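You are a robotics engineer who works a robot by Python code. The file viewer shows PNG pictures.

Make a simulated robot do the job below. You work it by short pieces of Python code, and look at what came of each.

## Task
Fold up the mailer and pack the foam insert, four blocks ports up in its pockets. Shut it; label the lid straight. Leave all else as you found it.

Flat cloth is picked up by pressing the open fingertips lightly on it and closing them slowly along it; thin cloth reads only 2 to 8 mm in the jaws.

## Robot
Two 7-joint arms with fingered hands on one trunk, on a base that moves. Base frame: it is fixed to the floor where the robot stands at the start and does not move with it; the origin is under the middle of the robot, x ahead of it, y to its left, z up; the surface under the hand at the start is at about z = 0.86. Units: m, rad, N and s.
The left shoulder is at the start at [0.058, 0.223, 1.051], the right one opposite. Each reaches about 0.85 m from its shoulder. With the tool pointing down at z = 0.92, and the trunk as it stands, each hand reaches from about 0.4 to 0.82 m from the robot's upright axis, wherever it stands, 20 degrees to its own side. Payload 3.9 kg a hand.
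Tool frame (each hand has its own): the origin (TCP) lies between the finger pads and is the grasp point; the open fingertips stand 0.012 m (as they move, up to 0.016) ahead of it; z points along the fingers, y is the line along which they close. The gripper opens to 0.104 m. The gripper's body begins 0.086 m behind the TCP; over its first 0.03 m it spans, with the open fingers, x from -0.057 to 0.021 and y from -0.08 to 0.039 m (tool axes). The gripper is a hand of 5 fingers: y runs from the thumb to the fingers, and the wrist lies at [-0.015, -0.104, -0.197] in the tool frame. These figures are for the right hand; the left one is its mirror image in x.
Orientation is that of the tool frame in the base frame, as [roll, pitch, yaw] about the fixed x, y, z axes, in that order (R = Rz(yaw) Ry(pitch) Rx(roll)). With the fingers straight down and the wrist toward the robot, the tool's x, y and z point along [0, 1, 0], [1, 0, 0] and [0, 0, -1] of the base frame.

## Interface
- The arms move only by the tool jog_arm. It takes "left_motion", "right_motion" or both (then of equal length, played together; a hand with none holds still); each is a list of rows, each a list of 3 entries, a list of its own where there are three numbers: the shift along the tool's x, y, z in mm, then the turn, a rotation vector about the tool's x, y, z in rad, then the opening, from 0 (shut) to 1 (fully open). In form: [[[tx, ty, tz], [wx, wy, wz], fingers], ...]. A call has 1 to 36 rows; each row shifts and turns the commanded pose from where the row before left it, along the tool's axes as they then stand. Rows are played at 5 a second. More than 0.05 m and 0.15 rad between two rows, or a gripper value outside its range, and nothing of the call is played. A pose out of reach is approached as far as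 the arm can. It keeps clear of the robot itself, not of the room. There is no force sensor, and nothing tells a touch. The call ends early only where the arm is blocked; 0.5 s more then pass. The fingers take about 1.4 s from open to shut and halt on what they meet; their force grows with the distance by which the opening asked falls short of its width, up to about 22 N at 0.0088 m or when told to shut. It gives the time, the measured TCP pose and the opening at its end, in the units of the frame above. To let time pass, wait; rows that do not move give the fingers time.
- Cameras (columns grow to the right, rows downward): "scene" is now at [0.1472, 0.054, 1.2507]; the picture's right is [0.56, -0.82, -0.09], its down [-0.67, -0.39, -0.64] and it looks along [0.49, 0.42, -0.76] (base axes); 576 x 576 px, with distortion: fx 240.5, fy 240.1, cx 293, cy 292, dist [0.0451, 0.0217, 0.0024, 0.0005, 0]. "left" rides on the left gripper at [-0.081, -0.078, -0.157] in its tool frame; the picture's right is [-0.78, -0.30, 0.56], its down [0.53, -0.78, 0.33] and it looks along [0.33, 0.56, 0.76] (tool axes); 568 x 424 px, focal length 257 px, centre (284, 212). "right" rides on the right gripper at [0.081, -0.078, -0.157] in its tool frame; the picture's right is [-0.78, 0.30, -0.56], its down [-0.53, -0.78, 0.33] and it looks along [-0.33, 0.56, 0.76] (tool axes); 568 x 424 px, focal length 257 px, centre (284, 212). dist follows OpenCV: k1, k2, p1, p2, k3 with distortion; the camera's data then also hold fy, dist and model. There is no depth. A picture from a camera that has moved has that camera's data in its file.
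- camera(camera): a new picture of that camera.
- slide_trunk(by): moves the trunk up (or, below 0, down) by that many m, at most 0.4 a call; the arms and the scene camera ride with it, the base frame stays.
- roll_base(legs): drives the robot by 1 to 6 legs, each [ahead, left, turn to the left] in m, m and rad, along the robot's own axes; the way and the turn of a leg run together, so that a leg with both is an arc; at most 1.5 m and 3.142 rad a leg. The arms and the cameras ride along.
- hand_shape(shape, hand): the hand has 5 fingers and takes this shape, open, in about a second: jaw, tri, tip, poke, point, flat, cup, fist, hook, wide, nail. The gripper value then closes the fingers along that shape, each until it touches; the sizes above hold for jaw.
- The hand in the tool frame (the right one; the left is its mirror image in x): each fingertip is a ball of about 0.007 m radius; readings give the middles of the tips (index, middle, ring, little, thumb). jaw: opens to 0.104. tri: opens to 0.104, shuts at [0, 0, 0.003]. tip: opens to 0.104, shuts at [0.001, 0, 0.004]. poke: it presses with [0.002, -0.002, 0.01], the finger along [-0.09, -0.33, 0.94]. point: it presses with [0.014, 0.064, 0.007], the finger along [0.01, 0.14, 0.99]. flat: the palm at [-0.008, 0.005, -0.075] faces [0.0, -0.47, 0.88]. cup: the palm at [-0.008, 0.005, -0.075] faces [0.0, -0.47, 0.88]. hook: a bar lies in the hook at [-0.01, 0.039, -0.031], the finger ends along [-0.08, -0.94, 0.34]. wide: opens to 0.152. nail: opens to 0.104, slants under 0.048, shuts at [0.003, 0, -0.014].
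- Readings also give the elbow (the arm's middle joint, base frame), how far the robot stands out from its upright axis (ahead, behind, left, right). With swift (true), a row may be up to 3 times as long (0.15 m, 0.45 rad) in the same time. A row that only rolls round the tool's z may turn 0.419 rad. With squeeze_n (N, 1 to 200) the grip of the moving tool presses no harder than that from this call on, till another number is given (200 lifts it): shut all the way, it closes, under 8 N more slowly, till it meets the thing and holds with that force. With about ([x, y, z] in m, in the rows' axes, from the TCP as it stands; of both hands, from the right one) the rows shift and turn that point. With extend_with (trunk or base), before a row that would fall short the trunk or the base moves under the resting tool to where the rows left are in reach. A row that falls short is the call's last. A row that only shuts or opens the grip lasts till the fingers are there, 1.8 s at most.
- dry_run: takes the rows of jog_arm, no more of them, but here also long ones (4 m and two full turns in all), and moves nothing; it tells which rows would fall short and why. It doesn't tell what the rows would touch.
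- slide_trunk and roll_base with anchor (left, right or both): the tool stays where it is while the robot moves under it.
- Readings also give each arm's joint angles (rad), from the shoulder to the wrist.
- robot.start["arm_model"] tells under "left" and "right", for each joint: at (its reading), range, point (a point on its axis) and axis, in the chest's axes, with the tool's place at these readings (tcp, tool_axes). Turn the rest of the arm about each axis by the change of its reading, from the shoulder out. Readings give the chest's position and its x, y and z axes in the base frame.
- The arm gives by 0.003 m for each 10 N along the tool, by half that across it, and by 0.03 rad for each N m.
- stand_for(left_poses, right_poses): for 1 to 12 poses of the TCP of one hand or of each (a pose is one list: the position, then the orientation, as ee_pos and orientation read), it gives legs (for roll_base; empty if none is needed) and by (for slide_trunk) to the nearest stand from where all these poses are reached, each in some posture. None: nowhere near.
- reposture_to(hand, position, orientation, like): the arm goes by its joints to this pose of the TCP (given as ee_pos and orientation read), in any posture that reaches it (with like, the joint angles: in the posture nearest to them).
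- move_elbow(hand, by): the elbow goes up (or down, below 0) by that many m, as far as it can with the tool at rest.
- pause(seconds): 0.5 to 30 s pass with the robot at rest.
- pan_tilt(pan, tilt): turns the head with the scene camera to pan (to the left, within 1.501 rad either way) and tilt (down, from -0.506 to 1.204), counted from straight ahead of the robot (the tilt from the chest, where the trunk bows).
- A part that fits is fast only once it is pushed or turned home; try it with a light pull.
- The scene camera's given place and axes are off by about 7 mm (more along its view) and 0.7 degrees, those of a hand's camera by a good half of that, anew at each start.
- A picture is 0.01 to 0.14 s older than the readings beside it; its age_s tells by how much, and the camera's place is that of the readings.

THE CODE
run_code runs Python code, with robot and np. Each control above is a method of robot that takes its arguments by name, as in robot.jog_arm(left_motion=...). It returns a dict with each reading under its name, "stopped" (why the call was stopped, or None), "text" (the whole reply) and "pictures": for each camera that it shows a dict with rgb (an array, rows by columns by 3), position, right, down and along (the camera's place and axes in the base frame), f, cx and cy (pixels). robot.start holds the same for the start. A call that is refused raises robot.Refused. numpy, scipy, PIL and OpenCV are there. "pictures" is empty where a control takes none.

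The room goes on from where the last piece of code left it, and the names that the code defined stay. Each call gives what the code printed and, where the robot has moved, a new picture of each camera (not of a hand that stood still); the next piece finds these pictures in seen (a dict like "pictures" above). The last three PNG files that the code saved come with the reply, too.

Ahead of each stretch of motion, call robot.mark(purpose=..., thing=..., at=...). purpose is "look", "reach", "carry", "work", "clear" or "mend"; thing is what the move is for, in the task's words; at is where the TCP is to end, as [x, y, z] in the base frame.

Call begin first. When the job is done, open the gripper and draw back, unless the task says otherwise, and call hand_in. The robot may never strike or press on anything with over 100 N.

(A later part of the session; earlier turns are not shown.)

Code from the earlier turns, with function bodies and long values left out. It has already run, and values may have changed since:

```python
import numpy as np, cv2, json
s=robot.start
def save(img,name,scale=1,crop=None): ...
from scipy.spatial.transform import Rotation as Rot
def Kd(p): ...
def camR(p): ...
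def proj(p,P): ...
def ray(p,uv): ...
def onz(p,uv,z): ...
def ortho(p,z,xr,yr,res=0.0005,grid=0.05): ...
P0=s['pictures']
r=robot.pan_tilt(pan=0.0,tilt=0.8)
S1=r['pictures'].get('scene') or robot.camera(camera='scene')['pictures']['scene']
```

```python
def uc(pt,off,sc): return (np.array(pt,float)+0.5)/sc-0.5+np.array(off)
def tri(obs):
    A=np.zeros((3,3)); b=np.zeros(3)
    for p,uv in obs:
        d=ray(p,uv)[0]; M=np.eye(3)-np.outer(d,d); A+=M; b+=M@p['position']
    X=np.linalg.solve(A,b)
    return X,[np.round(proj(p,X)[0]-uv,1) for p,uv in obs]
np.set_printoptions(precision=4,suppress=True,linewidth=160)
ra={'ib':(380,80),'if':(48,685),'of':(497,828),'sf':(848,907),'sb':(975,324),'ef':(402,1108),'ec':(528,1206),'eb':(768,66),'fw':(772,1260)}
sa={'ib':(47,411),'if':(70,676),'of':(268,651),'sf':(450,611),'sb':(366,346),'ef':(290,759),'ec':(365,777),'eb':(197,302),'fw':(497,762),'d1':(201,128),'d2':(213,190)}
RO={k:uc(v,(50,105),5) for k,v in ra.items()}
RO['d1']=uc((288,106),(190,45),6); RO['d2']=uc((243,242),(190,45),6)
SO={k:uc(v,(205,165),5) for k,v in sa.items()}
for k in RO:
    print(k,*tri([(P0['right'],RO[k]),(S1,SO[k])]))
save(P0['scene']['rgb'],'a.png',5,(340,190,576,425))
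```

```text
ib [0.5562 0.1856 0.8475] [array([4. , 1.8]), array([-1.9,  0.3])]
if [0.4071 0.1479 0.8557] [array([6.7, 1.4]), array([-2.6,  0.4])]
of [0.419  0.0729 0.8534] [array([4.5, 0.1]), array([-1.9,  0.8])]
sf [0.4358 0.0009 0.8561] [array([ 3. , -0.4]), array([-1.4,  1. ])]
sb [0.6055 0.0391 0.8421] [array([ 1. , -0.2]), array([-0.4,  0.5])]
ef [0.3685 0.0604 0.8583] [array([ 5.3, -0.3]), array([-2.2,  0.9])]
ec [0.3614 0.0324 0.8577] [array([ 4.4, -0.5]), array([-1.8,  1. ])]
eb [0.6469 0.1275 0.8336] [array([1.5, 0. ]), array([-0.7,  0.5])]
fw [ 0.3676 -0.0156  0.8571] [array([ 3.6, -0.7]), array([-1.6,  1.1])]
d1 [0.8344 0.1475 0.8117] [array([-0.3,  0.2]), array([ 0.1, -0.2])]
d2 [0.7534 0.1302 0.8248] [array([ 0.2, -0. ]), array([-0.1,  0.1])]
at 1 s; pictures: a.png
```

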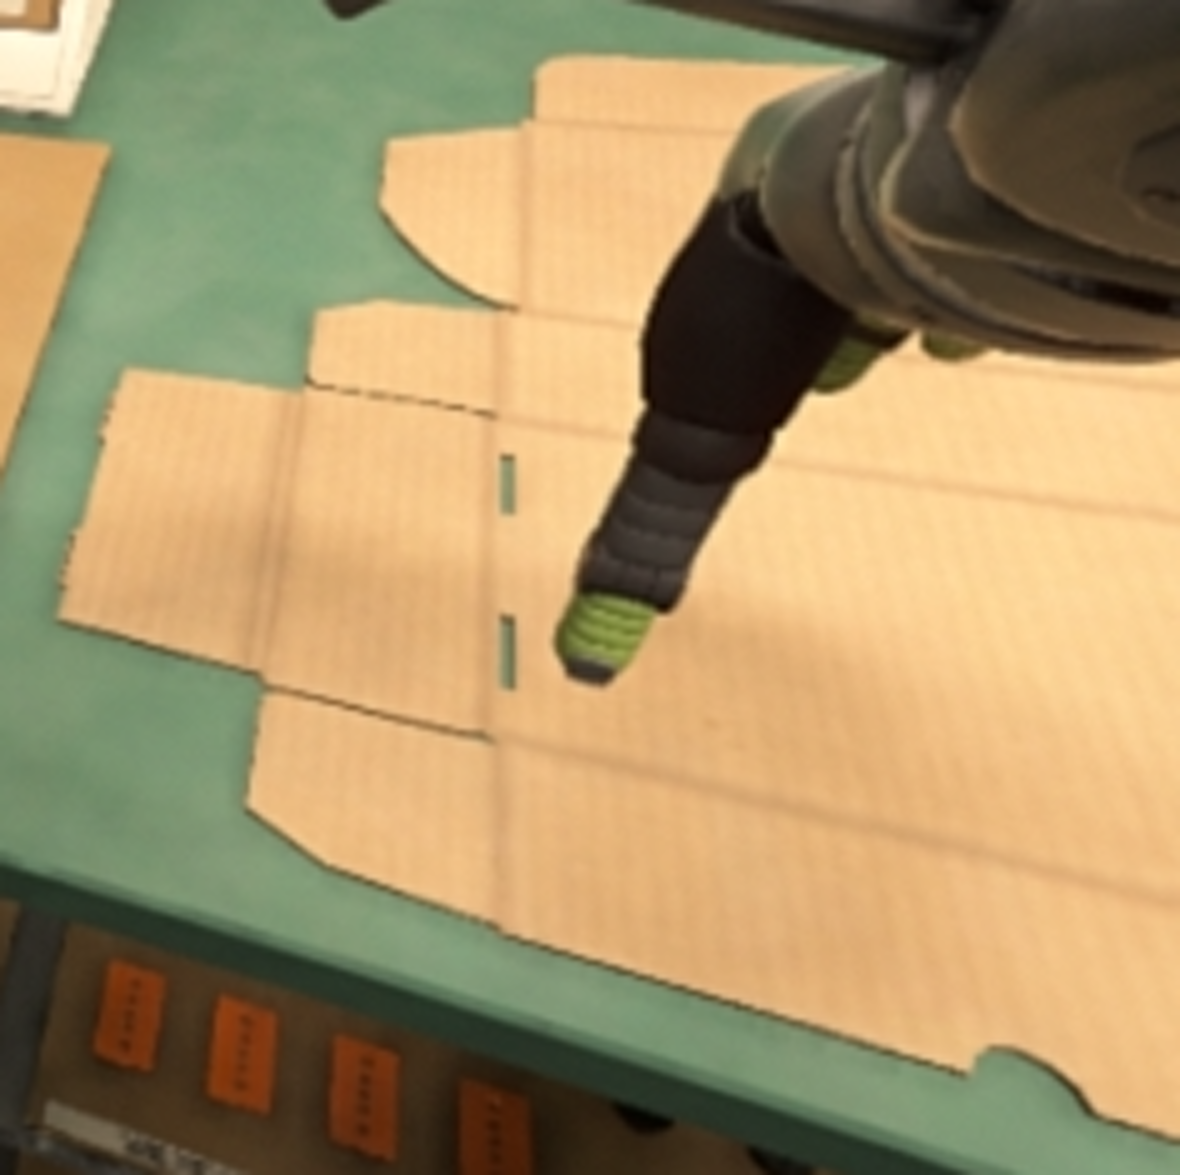

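```python
from scipy.optimize import least_squares
AM=robot.start['arm_model']
def rv(v): return Rot.from_rotvec(v).as_matrix()
def Rz(a): return rv([0,0,a])
def fk_chest(hand,q,pts=False):
    m=AM[hand]; R=np.eye(3); t=np.zeros(3); out=[]
    for i in range(7):
        a=np.array(m['axis'][i]); a/=np.linalg.norm(a); c=np.array(m['point'][i])
        out.append(R@c+t)
        Ri=rv(a*(q[i]-m['at'][i])); ti=c-Ri@c
        t=R@ti+t; R=R@Ri
    p=R@np.array(m['tcp'])+t; Rt=R@np.array(m['tool_axes']).T
    return (p,Rt,np.array(out)) if pts else (p,Rt)
def ik_chest(hand,p,R,q0,wmid=0.002):
    rg=np.array(AM[hand]['range']); mid=rg.mean(1); half=(rg[:,1]-rg[:,0])/2
    def f(q):
        pp,RR=fk_chest(hand,q)
        return np.r_[(pp-p),0.2*Rot.from_matrix(RR@R.T).as_rotvec(),wmid*((q-mid)/half)**3]
    r=least_squares(f,np.clip(q0,rg[:,0]+1e-3,rg[:,1]-1e-3),bounds=(rg[:,0],rg[:,1]),max_nfev=60)
    return r.x,np.linalg.norm(r.fun[:6])
def ori(psi,alpha=0,beta=0):
    # degrees; psi heading of tool y, alpha: z leans toward heading, beta: roll about heading
    R0=np.array([[0,1,0],[1,0,0],[0,0,-1.]]).T
    return Rz(np.radians(psi))@rv([np.radians(beta),0,0])@rv([0,-np.radians(alpha),0])@R0
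Rc=np.array(s['chest axes']).T; pc=np.array(s['chest position'])
def test(hand,pb,R,d,dz):
    p=np.array([d,0,0.86])+pb
    q,e=ik_chest(hand,Rc.T@(p-pc-[0,0,dz]),Rc.T@R,np.array(AM[hand]['at']))
    _,_,pts=fk_chest(hand,q,True); W=pts@Rc.T+pc+[0,0,dz]
    return 'e%.3f q%s el%s wr%s'%(e,np.round(q,2),np.round(W[3],2),np.round(W[5],2))
TH=np.array([0,-0.059,0.0026])
cases=[('right',[-0.155,-0.06,0.007],ori(0,30)),('right',[-0.155,-0.06,0.007],ori(35,30)),('right',[0.12,-0.2,0.007],ori(90,30)),('right',[0.06,-0.11,0.06],ori(100,30)),('right',[0,-0.28,0.007],ori(90,30)),('right',[0,-0.06,0.08],ori(90,20)),('left',[-0.01,0.1,0.007],ori(-60,0))]
for d,dz in[(0.55,0.0),(0.55,0.12),(0.62,0.12)]:
    print(d,dz)
    for h,pt,R in cases: print('  ',h,pt,test(h,np.array(pt)-R@TH,R,d,dz))
```

```text
0.55 0.0
   right [-0.155, -0.06, 0.007] e0.000 q[ 2.24  0.3  -2.16  2.46 -2.55  1.66 -0.83] el[ 0.34 -0.31  1.19] wr[ 0.26 -0.07  1.02]
   right [-0.155, -0.06, 0.007] e0.000 q[ 1.27  0.81 -1.23  2.48 -2.77  1.15 -2.07] el[ 0.27 -0.45  0.95] wr[ 0.29 -0.15  1.02]
   right [0.12, -0.2, 0.007] e0.005 q[ 1.73  0.23 -2.39  0.14 -2.74 -1.63 -1.72] el[ 0.38 -0.28  1.04] wr[ 0.68 -0.34  1.02]
   right [0.06, -0.11, 0.06] e0.000 q[ 2.06  0.32 -2.38  0.84 -2.79 -1.37 -1.77] el[ 0.36 -0.31  1.14] wr[ 0.65 -0.24  1.07]
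   right [0, -0.28, 0.007] e0.000 q[ 2.17  0.76 -2.55  1.19 -2.86 -1.29 -1.95] el[ 0.29 -0.44  1.14] wr[ 0.56 -0.42  1.02]
   right [0, -0.06, 0.08] e0.000 q[ 2.36  0.32 -2.49  1.37 -2.76 -0.87 -1.66] el[ 0.32 -0.31  1.22] wr[ 0.56 -0.17  1.11]
   left [-0.01, 0.1, 0.007] e0.000 q[ 1.56  0.55 -1.26  1.55  1.47 -1.14 -0.1 ] el[0.34 0.38 1.01] wr[0.53 0.15 1.07]
0.55 0.12
   right [-0.155, -0.06, 0.007] e0.000 q[ 1.97  0.12 -2.44  2.31 -2.82  1.73 -0.6 ] el[ 0.38 -0.25  1.23] wr[ 0.26 -0.07  1.02]
   right [-0.155, -0.06, 0.007] e0.003 q[ 0.24  0.36 -0.51  2.32 -2.86  1.01 -3.  ] el[ 0.1  -0.33  0.86] wr[ 0.29 -0.16  1.02]
   right [0.12, -0.2, 0.007] e0.017 q[ 1.54  0.22 -2.36  0.13 -2.75 -1.52 -1.9 ] el[ 0.37 -0.28  1.09] wr[ 0.66 -0.34  1.02]
   right [0.06, -0.11, 0.06] e0.000 q[ 1.83  0.29 -2.39  0.76 -2.78 -1.32 -1.95] el[ 0.38 -0.3   1.19] wr[ 0.65 -0.24  1.07]
   right [0, -0.28, 0.007] e0.000 q[ 1.85  0.72 -2.45  1.05 -2.86 -1.26 -2.12] el[ 0.31 -0.43  1.18] wr[ 0.56 -0.42  1.02]
   right [0, -0.06, 0.08] e0.000 q[ 2.13  0.31 -2.5   1.37 -2.71 -0.75 -1.9 ] el[ 0.35 -0.31  1.28] wr[ 0.56 -0.17  1.11]
   left [-0.01, 0.1, 0.007] e0.000 q[ 1.28  0.52 -1.2   1.49  1.28 -1.03 -0.19] el[0.32 0.37 1.05] wr[0.53 0.15 1.07]
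0.62 0.12
   right [-0.155, -0.06, 0.007] e0.000 q[ 1.98  0.22 -2.41  2.12 -2.86  1.5  -0.74] el[ 0.37 -0.28  1.23] wr[ 0.33 -0.07  1.02]
   right [-0.155, -0.06, 0.007] e0.000 q[ 0.63  0.58 -0.8   2.11 -2.86  0.86 -2.63] el[ 0.2  -0.39  0.92] wr[ 0.36 -0.15  1.02]
   right [0.12, -0.2, 0.007] e0.062 q[ 1.56  0.21 -2.29  0.13 -2.82 -1.34 -1.89] el[ 0.37 -0.28  1.1 ] wr[ 0.67 -0.32  1.04]
   right [0.06, -0.11, 0.06] e0.025 q[ 1.63  0.08 -2.33  0.13 -2.82 -1.54 -1.83] el[ 0.38 -0.24  1.12] wr[ 0.68 -0.25  1.08]
   right [0, -0.28, 0.007] e0.000 q[ 1.59  0.42 -2.38  0.31 -2.78 -1.61 -1.99] el[ 0.36 -0.35  1.11] wr[ 0.63 -0.42  1.02]
   right [0, -0.06, 0.08] e0.000 q[ 1.98  0.19 -2.47  0.92 -2.77 -0.99 -1.78] el[ 0.38 -0.27  1.23] wr[ 0.63 -0.17  1.11]
   left [-0.01, 0.1, 0.007] e0.000 q[ 1.34  0.35 -1.15  1.1   1.38 -1.04 -0.45] el[0.35 0.32 1.06] wr[0.6  0.15 1.07]
at 1 s; pictures: none, as the robot has not moved
```

```python
rng=np.random.default_rng(0)
def allsol(hand,p,R,n=40,pc_=None,Rc_=None):
    pc_=pc if pc_ is None else pc_; Rc_=Rc if Rc_ is None else Rc_
    rg=np.array(AM[hand]['range']); out=[]
    for i in range(n):
        q,e=ik_chest(hand,Rc_.T@(p-pc_),Rc_.T@R,rng.uniform(rg[:,0],rg[:,1])*0.9,wmid=0.0003)
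        if e<0.002 and all(np.abs(q-o).max()>0.5 for o in out): out.append(q)
    return out
def show(hand,pt,R,d,dz):
    p=np.array([d,0,0.86])+np.array(pt)-R@TH
    for q in sorted(allsol(hand,p,R,25,pc+[0,0,dz]),key=lambda q:(q[5]>0,q[2])):
        W=fk_chest(hand,q,True)[2]@Rc.T+pc+[0,0,dz]
        print('     ',np.round(q,2),'el',np.round(W[3],2))
for h,pt,a in [('right',[-0.155,-0.06,0.007],(30,30)),('right',[0,-0.28,0.007],(70,30)),('right',[0,-0.1,0.05],(90,0)),('left',[0,0.28,0.007],(-70,30)),('left',[0,0.1,0.05],(-90,0))]:
    print(h,pt,a); show(h,pt,ori(*a),0.55,0.08)
```

```text
right [-0.155, -0.06, 0.007] (30, 30)
      [ 1.52  0.78 -1.84  2.41 -0.05 -1.13  1.56] el [ 0.3  -0.44  1.07]
      [ 0.98  0.77 -1.27  2.41  0.03 -1.13  1.11] el [ 0.24 -0.44  0.97]
      [ 0.44  0.46 -0.67  2.41  0.12 -1.17  0.47] el [ 0.15 -0.36  0.85]
      [-1.15  2.57  0.8   2.41 -0.12 -1.16  2.05] el [ 0.33 -0.39  1.19]
right [0, -0.28, 0.007] (70, 30)
      [ 2.02  0.91 -2.44  1.39 -2.84 -0.82 -2.  ] el [ 0.27 -0.47  1.18]
      [ 1.21  1.01 -1.13  1.39  2.43 -0.93 -1.35] el [ 0.22 -0.49  1.04]
      [ 0.88  0.83 -0.51  1.39  1.99 -1.17 -1.15] el [ 0.22 -0.46  0.97]
      [-1.    2.35  0.44  1.39 -2.55 -0.89 -2.18] el [ 0.28 -0.45  1.21]
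      [ 1.14  1.   -1.03  1.39 -0.78  0.96  1.83] el [ 0.22 -0.49  1.03]
      [ 0.79  0.3   0.24  1.39 -1.83  1.74  2.04] el [ 0.26 -0.33  0.89]
      [-1.02  2.32  0.49  1.39  0.53  0.87  1.  ] el [ 0.28 -0.46  1.2 ]
      [ 2.03 -0.02  2.44  1.39  1.82  1.73  0.65] el [ 0.38 -0.23  1.21]
right [0, -0.1, 0.05] (90, 0)
      [ 1.6   0.49 -1.41  1.37  1.88 -1.15 -0.79] el [ 0.35 -0.36  1.09]
      [ 1.16  0.23 -0.59  1.37  1.24 -1.68 -0.8 ] el [ 0.34 -0.29  0.97]
      [ 1.95  0.45 -2.    1.37 -0.75  0.86  2.13] el [ 0.36 -0.35  1.19]
      [ 1.53  0.48 -1.29  1.37 -1.35  1.22  2.37] el [ 0.35 -0.36  1.07]
left [0, 0.28, 0.007] (-70, 30)
      [ 2.03  0.91 -2.44  1.39 -2.83 -0.83 -2.  ] el [0.26 0.47 1.18]
      [ 1.23  1.02 -1.17  1.39  2.45 -0.92 -1.36] el [0.22 0.49 1.05]
      [ 0.94  0.89 -0.65  1.39  2.1  -1.1  -1.19] el [0.22 0.47 0.99]
      [ 0.77  0.58 -0.11  1.39  1.65 -1.44 -1.08] el [0.23 0.4  0.92]
      [-0.97  2.4   0.35  1.39 -2.45 -0.93 -2.24] el [0.29 0.44 1.22]
      [ 1.95 -0.1   2.3   1.39 -1.18 -1.84 -2.46] el [0.38 0.2  1.19]
      [ 1.27  1.03 -1.24  1.39 -0.64  0.91  1.75] el [0.23 0.49 1.05]
      [ 0.85  0.79 -0.43  1.39 -1.21  1.22  2.02] el [0.22 0.45 0.96]
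      [-1.02  2.32  0.49  1.38  0.53  0.87  1.  ] el [0.28 0.46 1.2 ]
left [0, 0.1, 0.05] (-90, 0)
      [ 2.06  0.39 -2.19  1.37  2.63 -0.79 -1.15] el [0.35 0.33 1.22]
      [ 1.48  0.47 -1.22  1.37  1.74 -1.26 -0.76] el [0.35 0.35 1.06]
      [ 1.11  0.15 -0.47  1.37  1.13 -1.77 -0.83] el [0.33 0.26 0.96]
      [ 1.53  0.48 -1.29  1.37 -1.35  1.22  2.37] el [0.35 0.36 1.07]
at 1 s; pictures: none, as the robot has not moved
```

```python
VIEWS=[('scene',P0['scene']),('right',P0['right']),('left',P0['left']),('scene',S1)]
def legs_to(st,x,y,h):
    x0,y0,h0=st['robot x, y, heading']; th=h-h0
    d=Rz(-h0)[:2,:2]@np.array([x-x0,y-y0])
    if abs(th)>1e-4:
        V=np.array([[np.sin(th),-(1-np.cos(th))],[1-np.cos(th),np.sin(th)]])/th; d=np.linalg.solve(V,d)
    return [[float(d[0]),float(d[1]),float(th)]]
hd=np.radians(13.5); C=np.array([0.5405,-0.095])
tgt=C-0.55*np.array([np.cos(hd),np.sin(hd)])
L=legs_to(r,tgt[0],tgt[1],hd); print(tgt,L)
robot.mark(purpose='reach',thing='mailer blank',at=[0.43,-0.115,1.09])
r=robot.roll_base(legs=L); print(r['stopped'],r['robot x, y, heading'])
Pa=r['pictures']
r=robot.slide_trunk(by=0.10); print(r['text'])
```

```text
[ 0.0057 -0.2234] [[-0.01693680874807883, -0.2238753901933522, 0.23361944901923448]]
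None [0.0105, -0.2224, 0.232]
time: 5.1
left_ee_pos: [0.2269, 0.3417, 1.1532]
left_orientation: [3.139, 0.003, 1.802]
left_opening: 0.1036
left_shape: jaw
left_fingertips: [[-0.0064, 0.058, 0.0025], [0.0108, 0.0592, 0.0039], [0.0279, 0.0602, -0.0008], [0.043, 0.0566, -0.0192], [0.0, -0.059, 0.0026]]
left_joint angles: [0.424, 1.342, 0.553, 1.869, 1.435, -1.888, 0.183]
left_elbow: [-0.0524, 0.3217, 1.1031]
right_ee_pos: [0.4331, -0.1139, 1.0879]
right_orientation: [-3.137, 0.004, 1.806]
right_opening: 0.1037
right_shape: jaw
right_fingertips: [[0.0059, 0.0583, 0.0026], [-0.0107, 0.0592, 0.0032], [-0.0279, 0.0598, 0.0], [-0.0439, 0.0571, -0.0191], [0.0001, -0.0586, 0.0026]]
right_joint angles: [1.874, 0.325, -1.422, 1.915, -1.913, 1.709, -1.604]
right_elbow: [0.4039, -0.4465, 1.2417]
trunk travel left (down, up): [-0.275, 0.116]
robot x, y, heading: [0.0105, -0.2227, 0.232]
stands out: [0.513, 0.381, 0.61, 0.365]
chest position: [-0.0044, -0.2237, 1.1593]
chest axes: [[0.9714, 0.232, -0.0514], [-0.2324, 0.9726, -0.0022], [0.0495, 0.0141, 0.9987]]
head pan, tilt: [-0.002, 0.799]
at 5 s; pictures: scene, right, left
```

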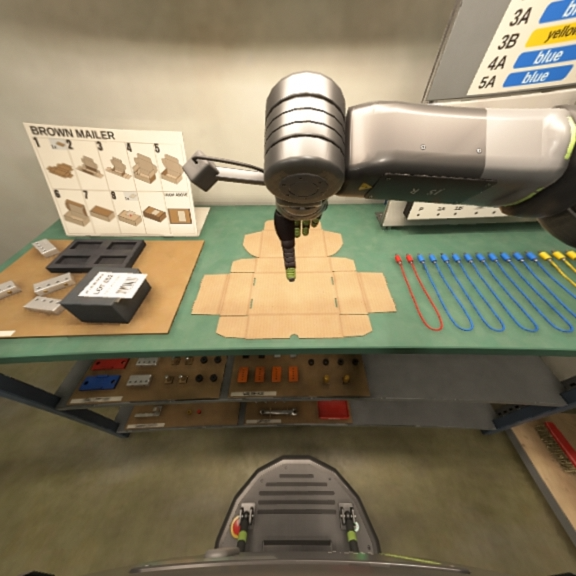

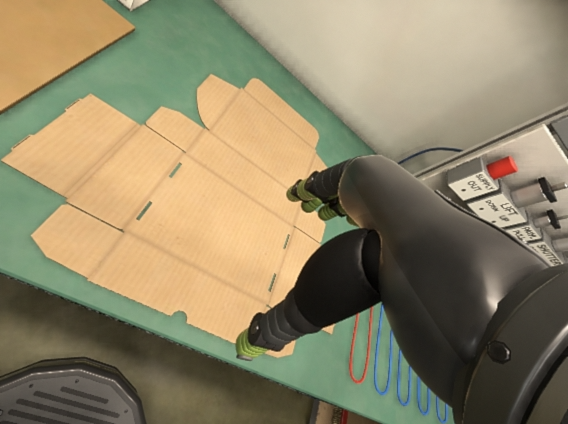

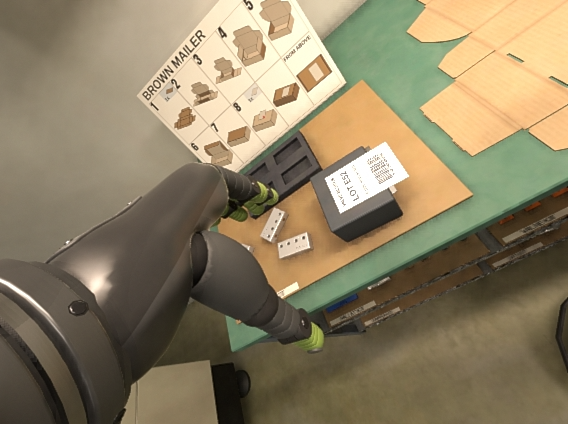

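```python
print(Pa.keys(), r['pictures'].keys())
P2={k:seen[k] for k in seen}
for k in P2: VIEWS.append((k,P2[k]))
for k in Pa: VIEWS.append((k,Pa[k]))
BOX={'o':np.array([0.5405,-0.095,0.86]),'th':np.radians(13.5)}
def B2W(P,B=None):
    B=B or BOX; return np.asarray(P,float)@Rz(B['th']).T+B['o']
def W2B(P,B=None):
    B=B or BOX; return (np.asarray(P,float)-B['o'])@Rz(B['th'])
def orthoB(p,z,xr,yr,res=0.0005,grid=0.05,B=None):
    xs=xr[1]-res*np.arange(int(round((xr[1]-xr[0])/res))); ys=yr[1]-res*np.arange(int(round((yr[1]-yr[0])/res)))
    X,Y=np.meshgrid(xs,ys,indexing='ij')
    uv=proj(p,B2W(np.c_[X.ravel(),Y.ravel(),np.full(X.size,z)],B)).reshape(X.shape+(2,)).astype(np.float32)
    im=cv2.remap(p['rgb'],uv[...,0],uv[...,1],cv2.INTER_CUBIC)
    if grid:
        for x in np.arange(np.ceil(xr[0]/grid)*grid,xr[1],grid):
            r=int(round((xr[1]-x)/res)); cv2.putText(im,'%.2f'%x,(2,r+4),0,0.4,(255,0,0),1)
            for y in np.arange(np.ceil(yr[0]/grid)*grid,yr[1],grid):
                c=int(round((yr[1]-y)/res)); cv2.drawMarker(im,(c,r),(0,0,255),cv2.MARKER_CROSS,7,1)
        for y in np.arange(np.ceil(yr[0]/grid)*grid,yr[1],grid):
            c=int(round((yr[1]-y)/res)); cv2.putText(im,'%.2f'%y,(c-15,12),0,0.4,(255,0,0),1)
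    return im
save(orthoB(P2['right'],0,(-0.2,0.4),(-0.3,0.35)),'a.png')
save(orthoB(P2['left'],0,(-0.2,0.4),(-0.0,0.75),0.0006),'b.png')
save(orthoB(P2['scene'],0,(-0.2,0.4),(-0.4,0.8),0.0009),'c.png')
```

```text
dict_keys([]) dict_keys([])
at 5 s; pictures: a.png, b.png, c.png
```

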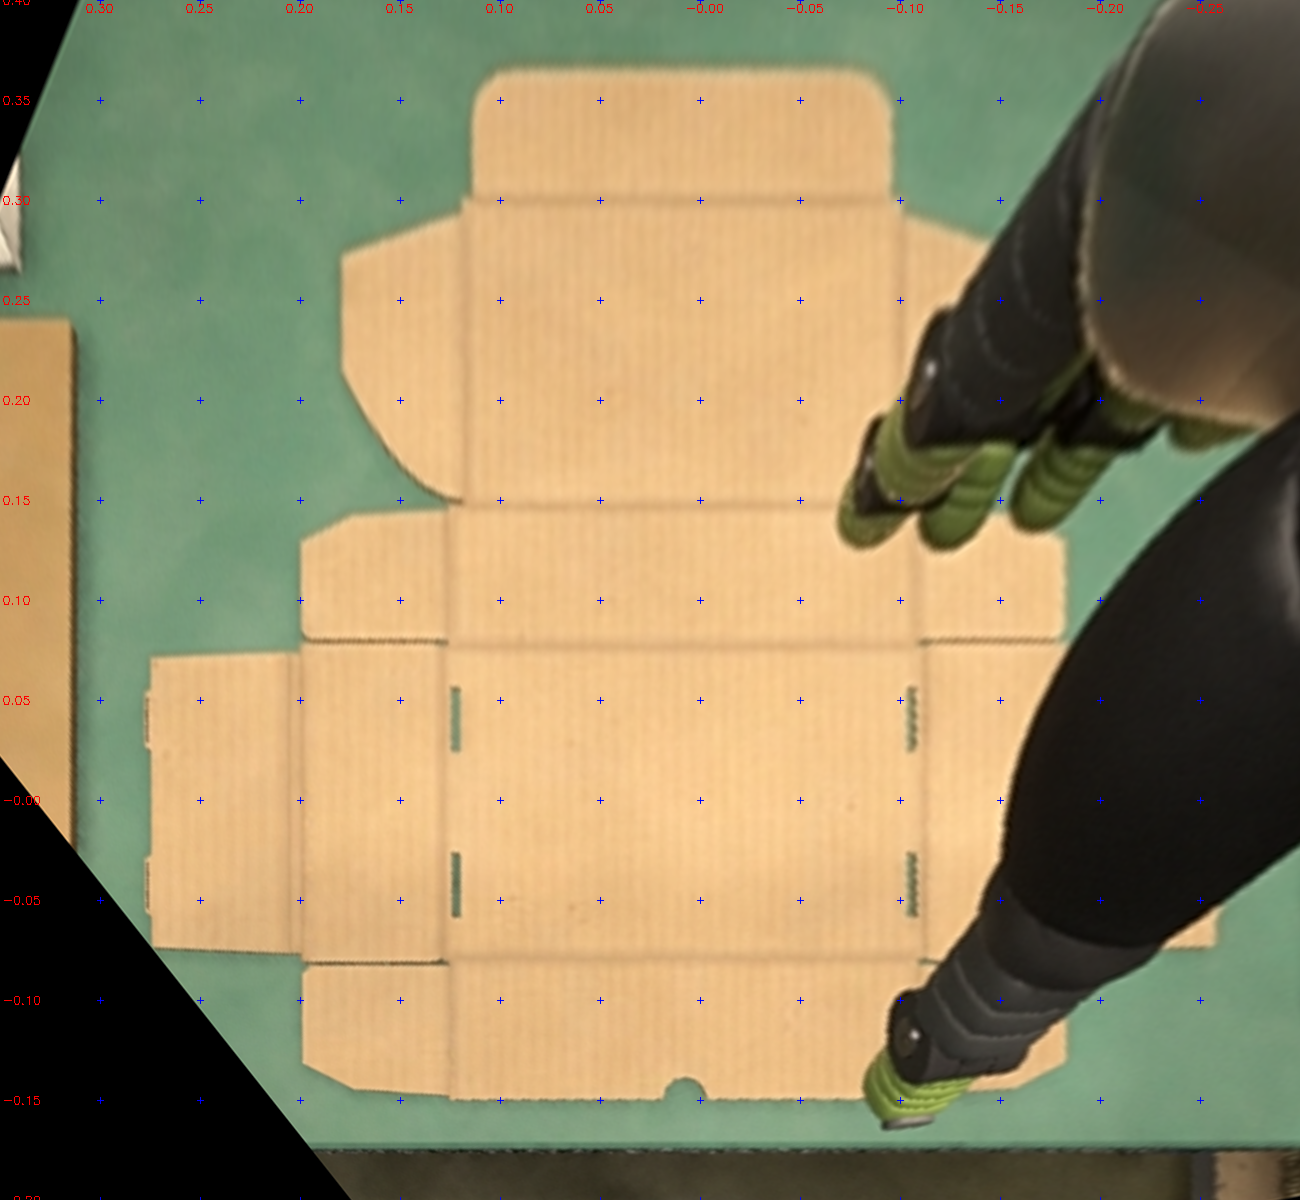

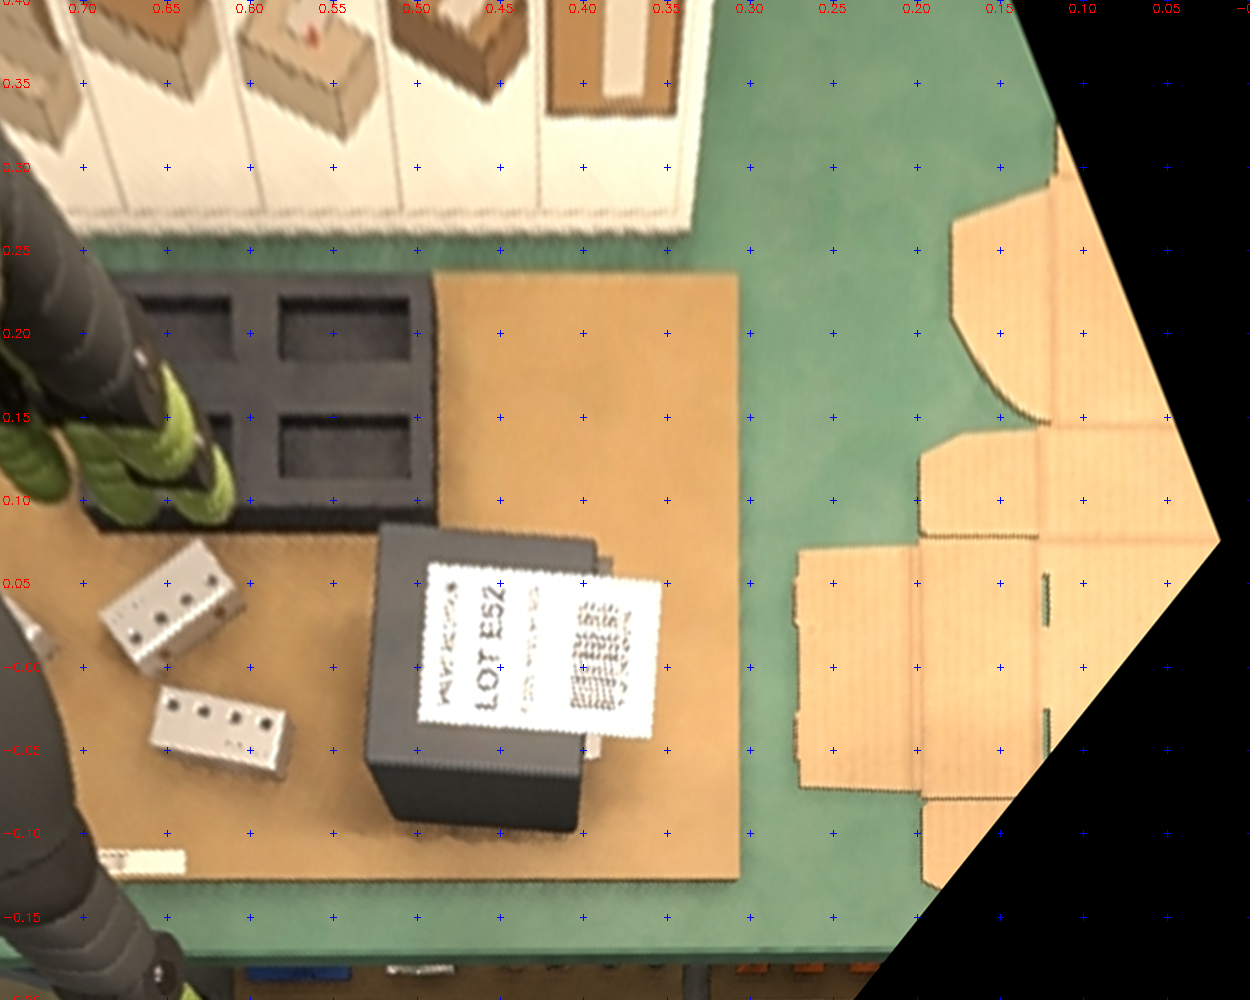

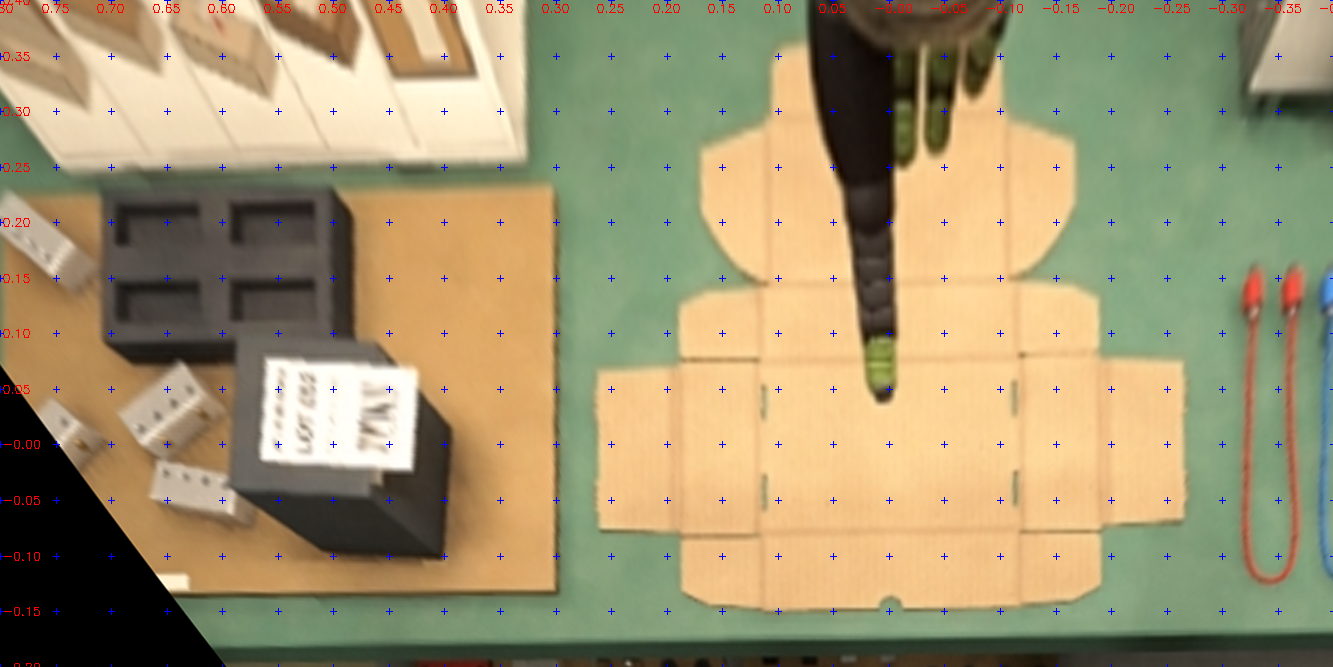

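```python
FE={'s1':(0.040,0.122),'s2':(-0.042,0.122),'s3':(0.040,-0.106),'s4':(-0.042,-0.106),'notch':(-0.143,0.007),'efl':(-0.135,0.195),'ebl':(0.133,0.195),
'ifl':(-0.074,0.274),'ibl':(0.071,0.274),'jf':(-0.08,0.2),'jb':(0.078,0.2),'d1':(0.272,0.179),'d2':(0.149,0.124),'d3':(0.296,0.117),'t1':(0.358,0.108),'t2':(0.358,-0.088),'d4':(0.297,-0.098),'ebr':(0.13,-0.18),'kb':(0.24,0.314)}
def feat(im):
    f=im.astype(np.float32); g=(f[...,0]-f[...,1])/(f.sum(2)+30)*3
    return cv2.GaussianBlur(g,(0,0),1.5)
def match(pr,pv,xy,z=0,hw=0.018,sw=0.016,res=0.0005):
    a=feat(orthoB(pr,z,(xy[0]-hw,xy[0]+hw),(xy[1]-hw,xy[1]+hw),res,0))
    b=feat(orthoB(pv,z,(xy[0]-hw-sw,xy[0]+hw+sw),(xy[1]-hw-sw,xy[1]+hw+sw),res,0))
    m=cv2.matchTemplate(b,a,cv2.TM_CCOEFF_NORMED); _,sc,_,(c,rr)=cv2.minMaxLoc(m)
    n=sw/res
    return sc,(xy[0]-(rr-n)*res,xy[1]-(c-n)*res)
iref=[i for i,(k,p) in enumerate(VIEWS) if p is P2['right']][0]
OBS=[]
for f,xy in FE.items():
    row=[]
    for i,(k,p) in enumerate(VIEWS):
        uv=proj(p,B2W([xy[0],xy[1],0]))[0]; H,W=p['rgb'].shape[:2]
        if not(8<uv[0]<W-8 and 8<uv[1]<H-8): continue
        sc,m=match(P2['right'],p,xy)
        if sc>(0.6 if f[0]=='s' else 0.93):
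            OBS.append((i,f,proj(p,B2W([m[0],m[1],0]))[0])); row.append('%d%s %.2f(%.1f,%.1f)'%(i,k[0],sc,(m[0]-xy[0])*1e3,(m[1]-xy[1])*1e3))
    print(f,row)
```

```text
s1 ['0s 0.97(2.5,-10.5)', '1r 0.98(1.0,-3.5)', '4s 0.80(-3.5,-11.5)', '5r 1.00(0.0,0.0)', '6l 0.77(-0.5,0.5)']
s2 ['0s 0.91(2.0,-10.5)', '1r 0.98(0.0,-3.0)', '3s 0.68(-14.5,-10.5)', '4s 0.81(-1.5,-11.0)', '5r 1.00(0.0,0.0)']
s3 ['3s 0.75(5.0,-6.5)', '4s 0.86(0.5,-6.0)', '5r 1.00(0.0,0.0)']
s4 ['3s 0.81(1.0,-7.5)', '4s 0.89(2.0,-7.5)', '5r 1.00(0.0,0.0)']
notch ['0s 1.00(4.5,-11.0)', '1r 1.00(-0.5,-3.5)', '3s 0.99(1.5,-10.0)', '4s 0.99(1.0,-9.0)', '5r 1.00(0.0,0.0)']
efl ['0s 1.00(2.0,-11.0)', '1r 1.00(-0.5,-3.0)', '3s 0.99(-1.0,-11.0)', '4s 0.99(-1.5,-11.5)', '5r 1.00(0.0,0.0)']
ebl ['0s 0.99(2.5,-10.0)', '1r 1.00(0.5,-3.5)', '3s 0.99(-3.5,-10.0)', '4s 0.98(-3.0,-10.0)', '5r 1.00(0.0,0.0)', '6l 1.00(-2.5,-1.0)']
ifl []
ibl ['0s 0.99(1.5,-10.5)', '1r 1.00(0.5,-3.0)', '2l 0.99(-1.0,-2.5)', '3s 0.99(-4.0,-11.5)', '4s 0.98(-3.5,-11.5)', '5r 1.00(0.0,0.0)', '6l 1.00(-1.0,-3.0)']
jf ['0s 0.99(1.5,-11.0)', '1r 1.00(-0.5,-3.0)', '3s 0.99(-2.0,-11.0)', '4s 0.98(-3.0,-11.0)', '5r 1.00(0.0,0.0)', '6l 1.00(1.5,-1.5)']
jb ['0s 0.99(2.0,-10.0)', '1r 1.00(0.5,-3.0)', '3s 0.99(-3.0,-10.0)', '4s 0.98(-3.0,-10.0)', '5r 1.00(0.0,0.0)', '6l 0.99(-1.0,0.0)']
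d1 ['0s 0.99(3.0,-9.5)', '1r 1.00(1.5,-4.0)', '3s 0.99(-6.0,-9.0)', '4s 0.98(-5.0,-9.0)', '5r 1.00(0.0,0.0)', '6l 1.00(-6.0,0.5)']
d2 ['0s 0.95(3.5,-7.0)', '1r 1.00(1.0,-3.5)', '5r 1.00(0.0,0.0)', '6l 0.94(-2.0,3.5)']
d3 ['0s 1.00(3.0,-8.5)', '1r 1.00(1.5,-3.5)', '3s 0.99(-6.0,-7.0)', '4s 0.98(-5.5,-7.0)', '5r 1.00(0.0,0.0)']
t1 ['0s 1.00(5.0,-9.5)', '1r 1.00(2.0,-4.5)', '4s 0.98(-5.0,-7.0)', '5r 1.00(0.0,0.0)']
t2 ['1r 1.00(3.0,-6.0)', '5r 1.00(0.0,0.0)']
d4 ['1r 1.00(2.0,-6.0)', '4s 0.99(0.0,-6.5)', '5r 1.00(0.0,0.0)']
ebr ['3s 0.99(2.0,-9.5)', '4s 0.99(1.0,-6.5)', '5r 1.00(0.0,0.0)']
kb ['0s 0.99(2.0,-11.0)', '1r 1.00(2.5,-3.0)', '2l 0.99(-5.0,-8.0)', '3s 0.99(-7.0,-12.0)', '4s 0.98(-6.5,-12.5)', '5r 1.00(0.0,0.0)', '6l 0.99(-4.0,-5.5)']
at 5 s; pictures: none, as the robot has not moved
```

```python
CAL={k:np.zeros(6) for k in('scene','right','left')}
def fix(p,name,cal=None,extra=None):
    c=(cal or CAL)[name]; R=camR(p); q=dict(p)
    Rn=rv(c[3:]).T@R; pos=p['position']+R.T@c[:3]
    if extra is not None:
        Rn=Rn@rv(extra[3:]).T; pos=pos+extra[:3]
    q['right'],q['down'],q['along']=Rn; q['position']=pos; return q
OBS=[o for o in OBS if not(o[1][0]=='s' and VIEWS[o[0]][0]=='scene' and o[0]!=0)]
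def BA(OBS,VIEWS,zprior,extra=(),verbose=True):
    names=sorted({o[1] for o in OBS}); nv=len(VIEWS)
    x0=np.r_[np.zeros(18),0,np.zeros(nv*6),np.array([[*FE[n],0][:3] for n in names]).ravel()]
    def un(x):
        cal={k:x[6*i:6*i+6] for i,k in enumerate(('scene','right','left'))}
        return cal,x[18],x[19:19+nv*6].reshape(nv,6),dict(zip(names,x[19+nv*6:].reshape(-1,3)))
    def f(x):
        cal,z0,ex,pts=un(x); res=[]
        for i,(k,p) in enumerate(VIEWS):
            q=fix(p,k,cal,ex[i]); oo=[o for o in OBS if o[0]==i]
            if oo: res.append(((proj(q,B2W([pts[o[1]]+[0,0,z0] for o in oo]))-np.array([o[2] for o in oo]))/0.4).ravel())
        for k,p,X,uv,sg in extra: res.append((proj(fix(p,k,cal),X)[0]-uv)/sg)
        for k in cal:
            sc=1 if k=='scene' else 0.6
            res.append(cal[k]/(np.array([.004,.004,.007,.008,.008,.008])*sc))
        res.append((ex/np.array([.0005]*3+[.0015]*3)).ravel())
        res.append([z0/0.01]); res.append([(pts[n][2]-zprior(n)[0])/zprior(n)[1] for n in names])
        return np.concatenate(res)
    rr=least_squares(f,x0,loss='soft_l1',x_scale=0.002); cal,z0,ex,pts=un(rr.x)
    cov=np.linalg.pinv(rr.jac.T@rr.jac); sd=np.sqrt(np.diag(cov))
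    if verbose:
        print('cost',rr.cost,len(rr.fun),'z0 %.4f +-%.4f'%(z0,sd[18]))
        for i,k in enumerate(cal): print(k,cal[k],sd[6*i:6*i+6])
        for n in names: print(n,pts[n])
    return cal,z0,pts
zp=lambda n:(0,0.0003) if n[0]=='s' else (0.001,0.003)
cal,z0,pts=BA(OBS,VIEWS,zp)
def pose(st,h): return np.array(st[h+'_ee_pos']),Rot.from_euler('xyz',st[h+'_orientation']).as_matrix()
def tips(st,h):
    p,R=pose(st,h); return np.array(st[h+'_fingertips'])@R.T+p
def over(p,P,sc=4,crop=None,rad=0.007,col=(255,0,0),im=None):
    x0,y0,x1,y1=crop or (0,0,p['rgb'].shape[1],p['rgb'].shape[0])
    if im is None: im=cv2.resize(p['rgb'][y0:y1,x0:x1],None,fx=sc,fy=sc,interpolation=cv2.INTER_CUBIC)
    for X in np.reshape(P,(-1,3)):
        uv=(proj(p,X)[0]-[x0,y0]+0.5)*sc-0.5; d=(X-p['position'])@p['along']
        if d>0.01 and np.abs(uv).max()<1e4: cv2.circle(im,(int(round(uv[0])),int(round(uv[1]))),max(2,int(rad/d*p['f']*sc)),col,1)
    return im
cr=(220,150,400,370)
im=over(P0['right'],tips(s,'right'),5,cr); im=over(fix(P0['right'],'right',cal),tips(s,'right'),5,cr,col=(0,0,255),im=im); save(im,'a.png')
cr=(260,190,340,290)
im=over(S1,tips(s,'right'),8,cr); im=over(fix(S1,'scene',cal),tips(s,'right'),8,cr,col=(0,0,255),im=im); save(im,'b.png')
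cr=(100,110,220,230)
im=over(P0['scene'],tips(s,'left'),8,cr); im=over(fix(P0['scene'],'scene',cal),tips(s,'left'),8,cr,col=(0,0,255),im=im); save(im,'c.png')
```

```text
cost 15.293666952069433 235 z0 0.0013 +-0.0032
scene [-0.0014 -0.0001  0.001  -0.0015 -0.0053  0.0066] [0.0016 0.0022 0.0025 0.0028 0.0027 0.0028]
right [ 0.0012  0.0029  0.0044 -0.0002 -0.0004 -0.0045] [0.0019 0.0019 0.0026 0.0031 0.0028 0.0028]
left [ 0.0004  0.0006 -0.0053  0.0012  0.0047  0.0003] [0.0021 0.0019 0.0032 0.0033 0.0046 0.0035]
d1 [0.2631 0.1735 0.0009]
d2 [ 0.1457  0.1197 -0.0019]
d3 [0.2875 0.1133 0.0002]
d4 [ 0.2888 -0.0987  0.0014]
ebl [0.1265 0.1889 0.0012]
ebr [ 0.1258 -0.1803  0.0006]
efl [-0.1364  0.1883  0.0003]
ibl [0.0661 0.2665 0.0005]
jb [ 0.0738  0.1941 -0.0001]
jf [-0.0824  0.1934  0.0003]
kb [0.2277 0.3044 0.0042]
notch [-0.1435  0.0032  0.0008]
s1 [0.0365 0.1166 0.0001]
s2 [-0.0444  0.1167 -0.    ]
s3 [ 0.0375 -0.108  -0.    ]
s4 [-0.0434 -0.1084 -0.    ]
t1 [0.3466 0.1042 0.0017]
t2 [ 0.3485 -0.0883  0.0015]
at 5 s; pictures: a.png, b.png, c.png
```

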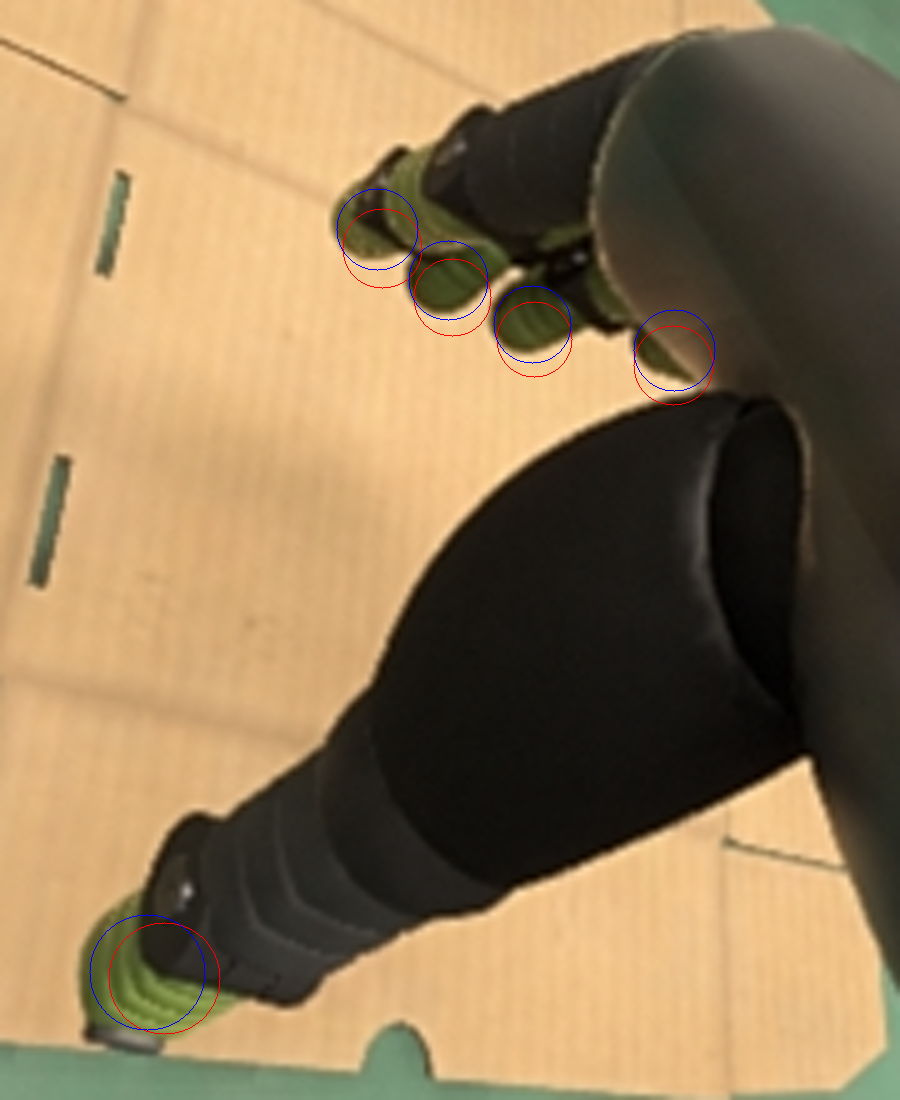

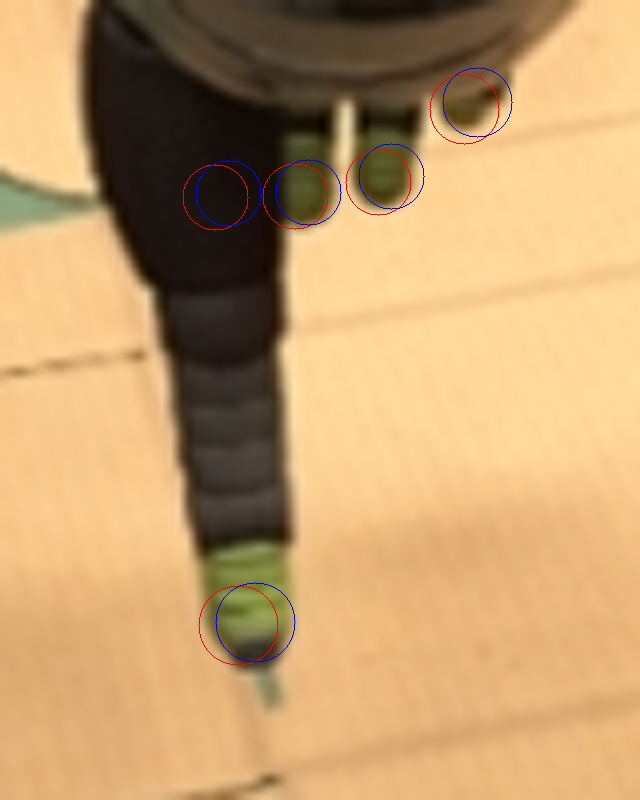

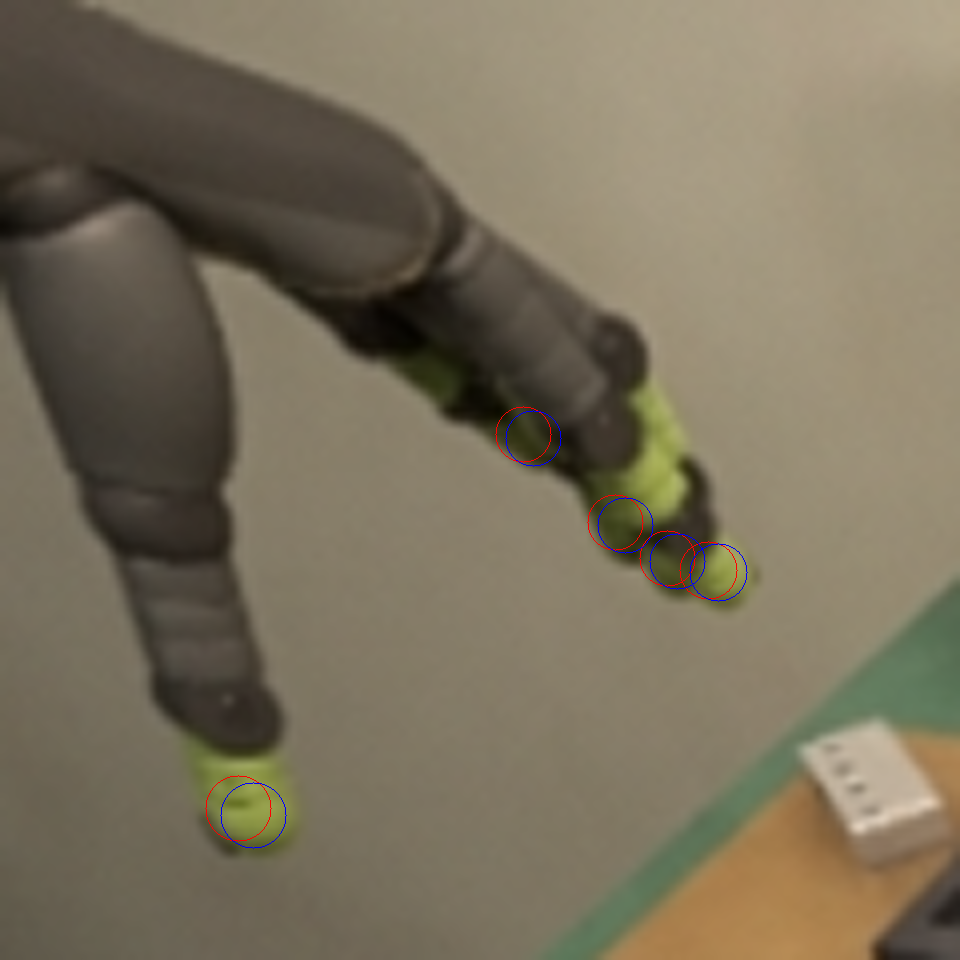

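```python
TR=tips(s,'right'); TL=tips(s,'left')
EX=[('right',P0['right'],TR[2],uc((533,317),(220,150),5),1.0),('right',P0['right'],TR[1],uc((447,277),(220,150),5),1.0),('right',P0['right'],TR[0],uc((367,223),(220,150),5),1.0),('right',P0['right'],TR[4],uc((140,975),(220,150),5),2.0),
('scene',S1,TR[1],uc((305,195),(260,190),8),0.6),('scene',S1,TR[2],uc((385,178),(260,190),8),0.6),('scene',S1,TR[4],uc((250,622),(260,190),8),0.8),
('scene',P0['scene'],TL[4],uc((258,817),(100,110),8),0.7),('scene',P0['scene'],TL[0],uc((722,577),(100,110),8),0.7)]
cal,z0,pts=BA(OBS,VIEWS,zp,EX)
cr=(170,150,350,370)
im=over(P0['left'],TL,5,cr); im=over(fix(P0['left'],'left',cal),TL,5,cr,col=(0,0,255),im=im); save(im,'a.png')

from scipy.spatial.transform import Slerp
ST=r; CMD={}
def sync(st,hands=('left','right')):
    for h in hands: CMD[h]=[*pose(st,h),CMD[h][2] if h in CMD else 1.0]
sync(ST)
def oriB(psi,alpha=0,beta=0): return Rz(BOX['th'])@ori(psi,alpha,beta)
def rows_from(start,seq):
    p,R,_=start; rows=[]
    for p1,R1,o in seq:
        rows.append([[float(v) for v in R.T@(p1-p)*1000],[float(v) for v in Rot.from_matrix(R.T@R1).as_rotvec()],float(np.clip(o,0,1))]); p,R=p1,R1
    return rows
def lin(a,b,n=None,step=0.035,rstep=0.13,ease=False):
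    ang=np.linalg.norm(Rot.from_matrix(a[1].T@b[1]).as_rotvec()); d=np.linalg.norm(b[0]-a[0])
    if n is None: n=max(1,int(np.ceil(max(d/step,ang/rstep))))
    w=Rot.from_matrix(a[1].T@b[1]).as_rotvec(); out=[]
    for i in range(1,n+1):
        t=i/n
        if ease: t=0.5*t+0.5*(1-(1-t)**2)
        out.append([a[0]+(b[0]-a[0])*t,a[1]@rv(w*t),a[2]+(b[2]-a[2])*t])
    return out
def flow(wps,step=0.035,rstep=0.125,n=None,slow_end=True):
    # smooth curve through waypoints (monotone cubic), evenly timed
    from scipy.interpolate import PchipInterpolator
    Rs=Rot.from_matrix(np.array([w[1] for w in wps])); P=np.array([w[0] for w in wps])
    seg=np.maximum(np.maximum(np.linalg.norm(np.diff(P,axis=0),axis=1)/step,(Rs[:-1].inv()*Rs[1:]).magnitude()/rstep),0.3)
    T=np.r_[0,np.cumsum(seg)]; fp=PchipInterpolator(T,P@Rz(BOX['th'])); fr=Slerp(T,Rs)
    N=n or int(np.ceil(T[-1]*1.05+(0.8 if slow_end else 0)))
    while True:
        u=np.arange(1,N+1)/N
        if slow_end:
            v=np.ones(N); v[-1]=0.45
            if N>3: v[-2]=0.8; v[0]=0.7
            u=np.cumsum(v)/v.sum()
        t=np.minimum(u*T[-1],T[-1]); PP=fp(t)@Rz(BOX['th']).T; RR=fr(t)
        d=np.linalg.norm(np.diff(np.r_[P[:1],PP],axis=0),axis=1).max()
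        allR=Rot.concatenate([Rs[:1],RR]); a=(allR[:-1].inv()*allR[1:]).magnitude().max()
        if d<0.049 and a<0.148: break
        N+=1
    O=np.interp(t,T,[w[2] for w in wps])
    return [[PP[i],RR[i].as_matrix(),O[i]] for i in range(N)]
def report(st,hands=('left','right')):
    for h in hands:
        p,R=pose(st,h); e=(p-CMD[h][0])@Rz(BOX['th'])*1000; er=Rot.from_matrix(R@CMD[h][1].T).as_rotvec()@Rz(BOX['th'])
        t=W2B(tips(st,h))
        print(h,'tcpB',W2B(p),'err mm',np.round(e,1),'rot',np.round(er,3),'open',st[h+'_opening'],'idx',t[0],'thb',t[4],'q',np.round(st[h+'_joint angles'],2))
def go(left=None,right=None,quiet=False,**kw):
    global ST
    seqs={h:list(q) for h,q in(('left',left),('right',right)) if q is not None}
    N=max(len(q) for q in seqs.values())
    for h in seqs: seqs[h]+= [seqs[h][-1]]*(N-len(seqs[h]))
    for i in range(0,N,36):
        a={h+'_motion':rows_from(CMD[h],q[i:i+36]) for h,q in seqs.items()}
        ST=robot.jog_arm(**a,**kw)
        for h,q in seqs.items(): CMD[h]=list(q[i:i+36][-1])
        if ST['stopped']:
            print('STOPPED',ST['stopped']); print(ST['text'][:600]); report(ST,seqs); sync(ST,seqs); return False
    if not quiet: report(ST,seqs)
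    return True
def dry(left=None,right=None):
    a={h+'_motion':rows_from(CMD[h],q) for h,q in(('left',left),('right',right)) if q is not None}
    print(robot.dry_run(**a)['text'])
def shot(name):
    p=robot.camera(camera=name)['pictures'][name]; q=fix(p,name); q['raw']=p; return q
def chest(st): return np.array(st['chest position']),np.array(st['chest axes']).T
def ikW(h,p,R,q0=None,st=None,wmid=0.002):
    st=st or ST; c,Rc_=chest(st)
    q,e=ik_chest(h,Rc_.T@(p-c),Rc_.T@R,np.array(st[h+'_joint angles'] if q0 is None else q0),wmid)
    return q,e,W2B(fk_chest(h,q,True)[2]@Rc_.T+c)
```

```text
cost 18.133169001519445 253 z0 0.0018 +-0.0016
scene [-0.0005  0.0001 -0.0002 -0.001  -0.0063  0.0069] [0.0011 0.0011 0.0011 0.0026 0.0023 0.0021]
right [ 0.0019  0.0037  0.0041  0.0005 -0.001  -0.004 ] [0.0008 0.0008 0.0012 0.0028 0.0027 0.0024]
left [ 0.0005  0.0005 -0.0064  0.0012  0.0045  0.0003] [0.002  0.0017 0.0023 0.0032 0.0041 0.0032]
d1 [0.2627 0.1732 0.001 ]
d2 [ 0.1452  0.1193 -0.0018]
d3 [0.2872 0.1129 0.0003]
d4 [ 0.2885 -0.0991  0.0013]
ebl [0.1261 0.1885 0.0013]
ebr [ 0.1253 -0.1808  0.0006]
efl [-0.1369  0.1878  0.0002]
ibl [0.0657 0.2661 0.0006]
jb [ 0.0733  0.1936 -0.    ]
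jf [-0.0829  0.1929  0.0002]
kb [0.2273 0.304  0.0044]
notch [-0.1439  0.0027  0.0005]
s1 [0.0361 0.1162 0.0001]
s2 [-0.0449  0.1163 -0.    ]
s3 [ 0.0371 -0.1084  0.    ]
s4 [-0.0438 -0.1088  0.    ]
t1 [0.3464 0.1038 0.0017]
t2 [ 0.3482 -0.0887  0.0015]
at 5 s; pictures: a.png
```

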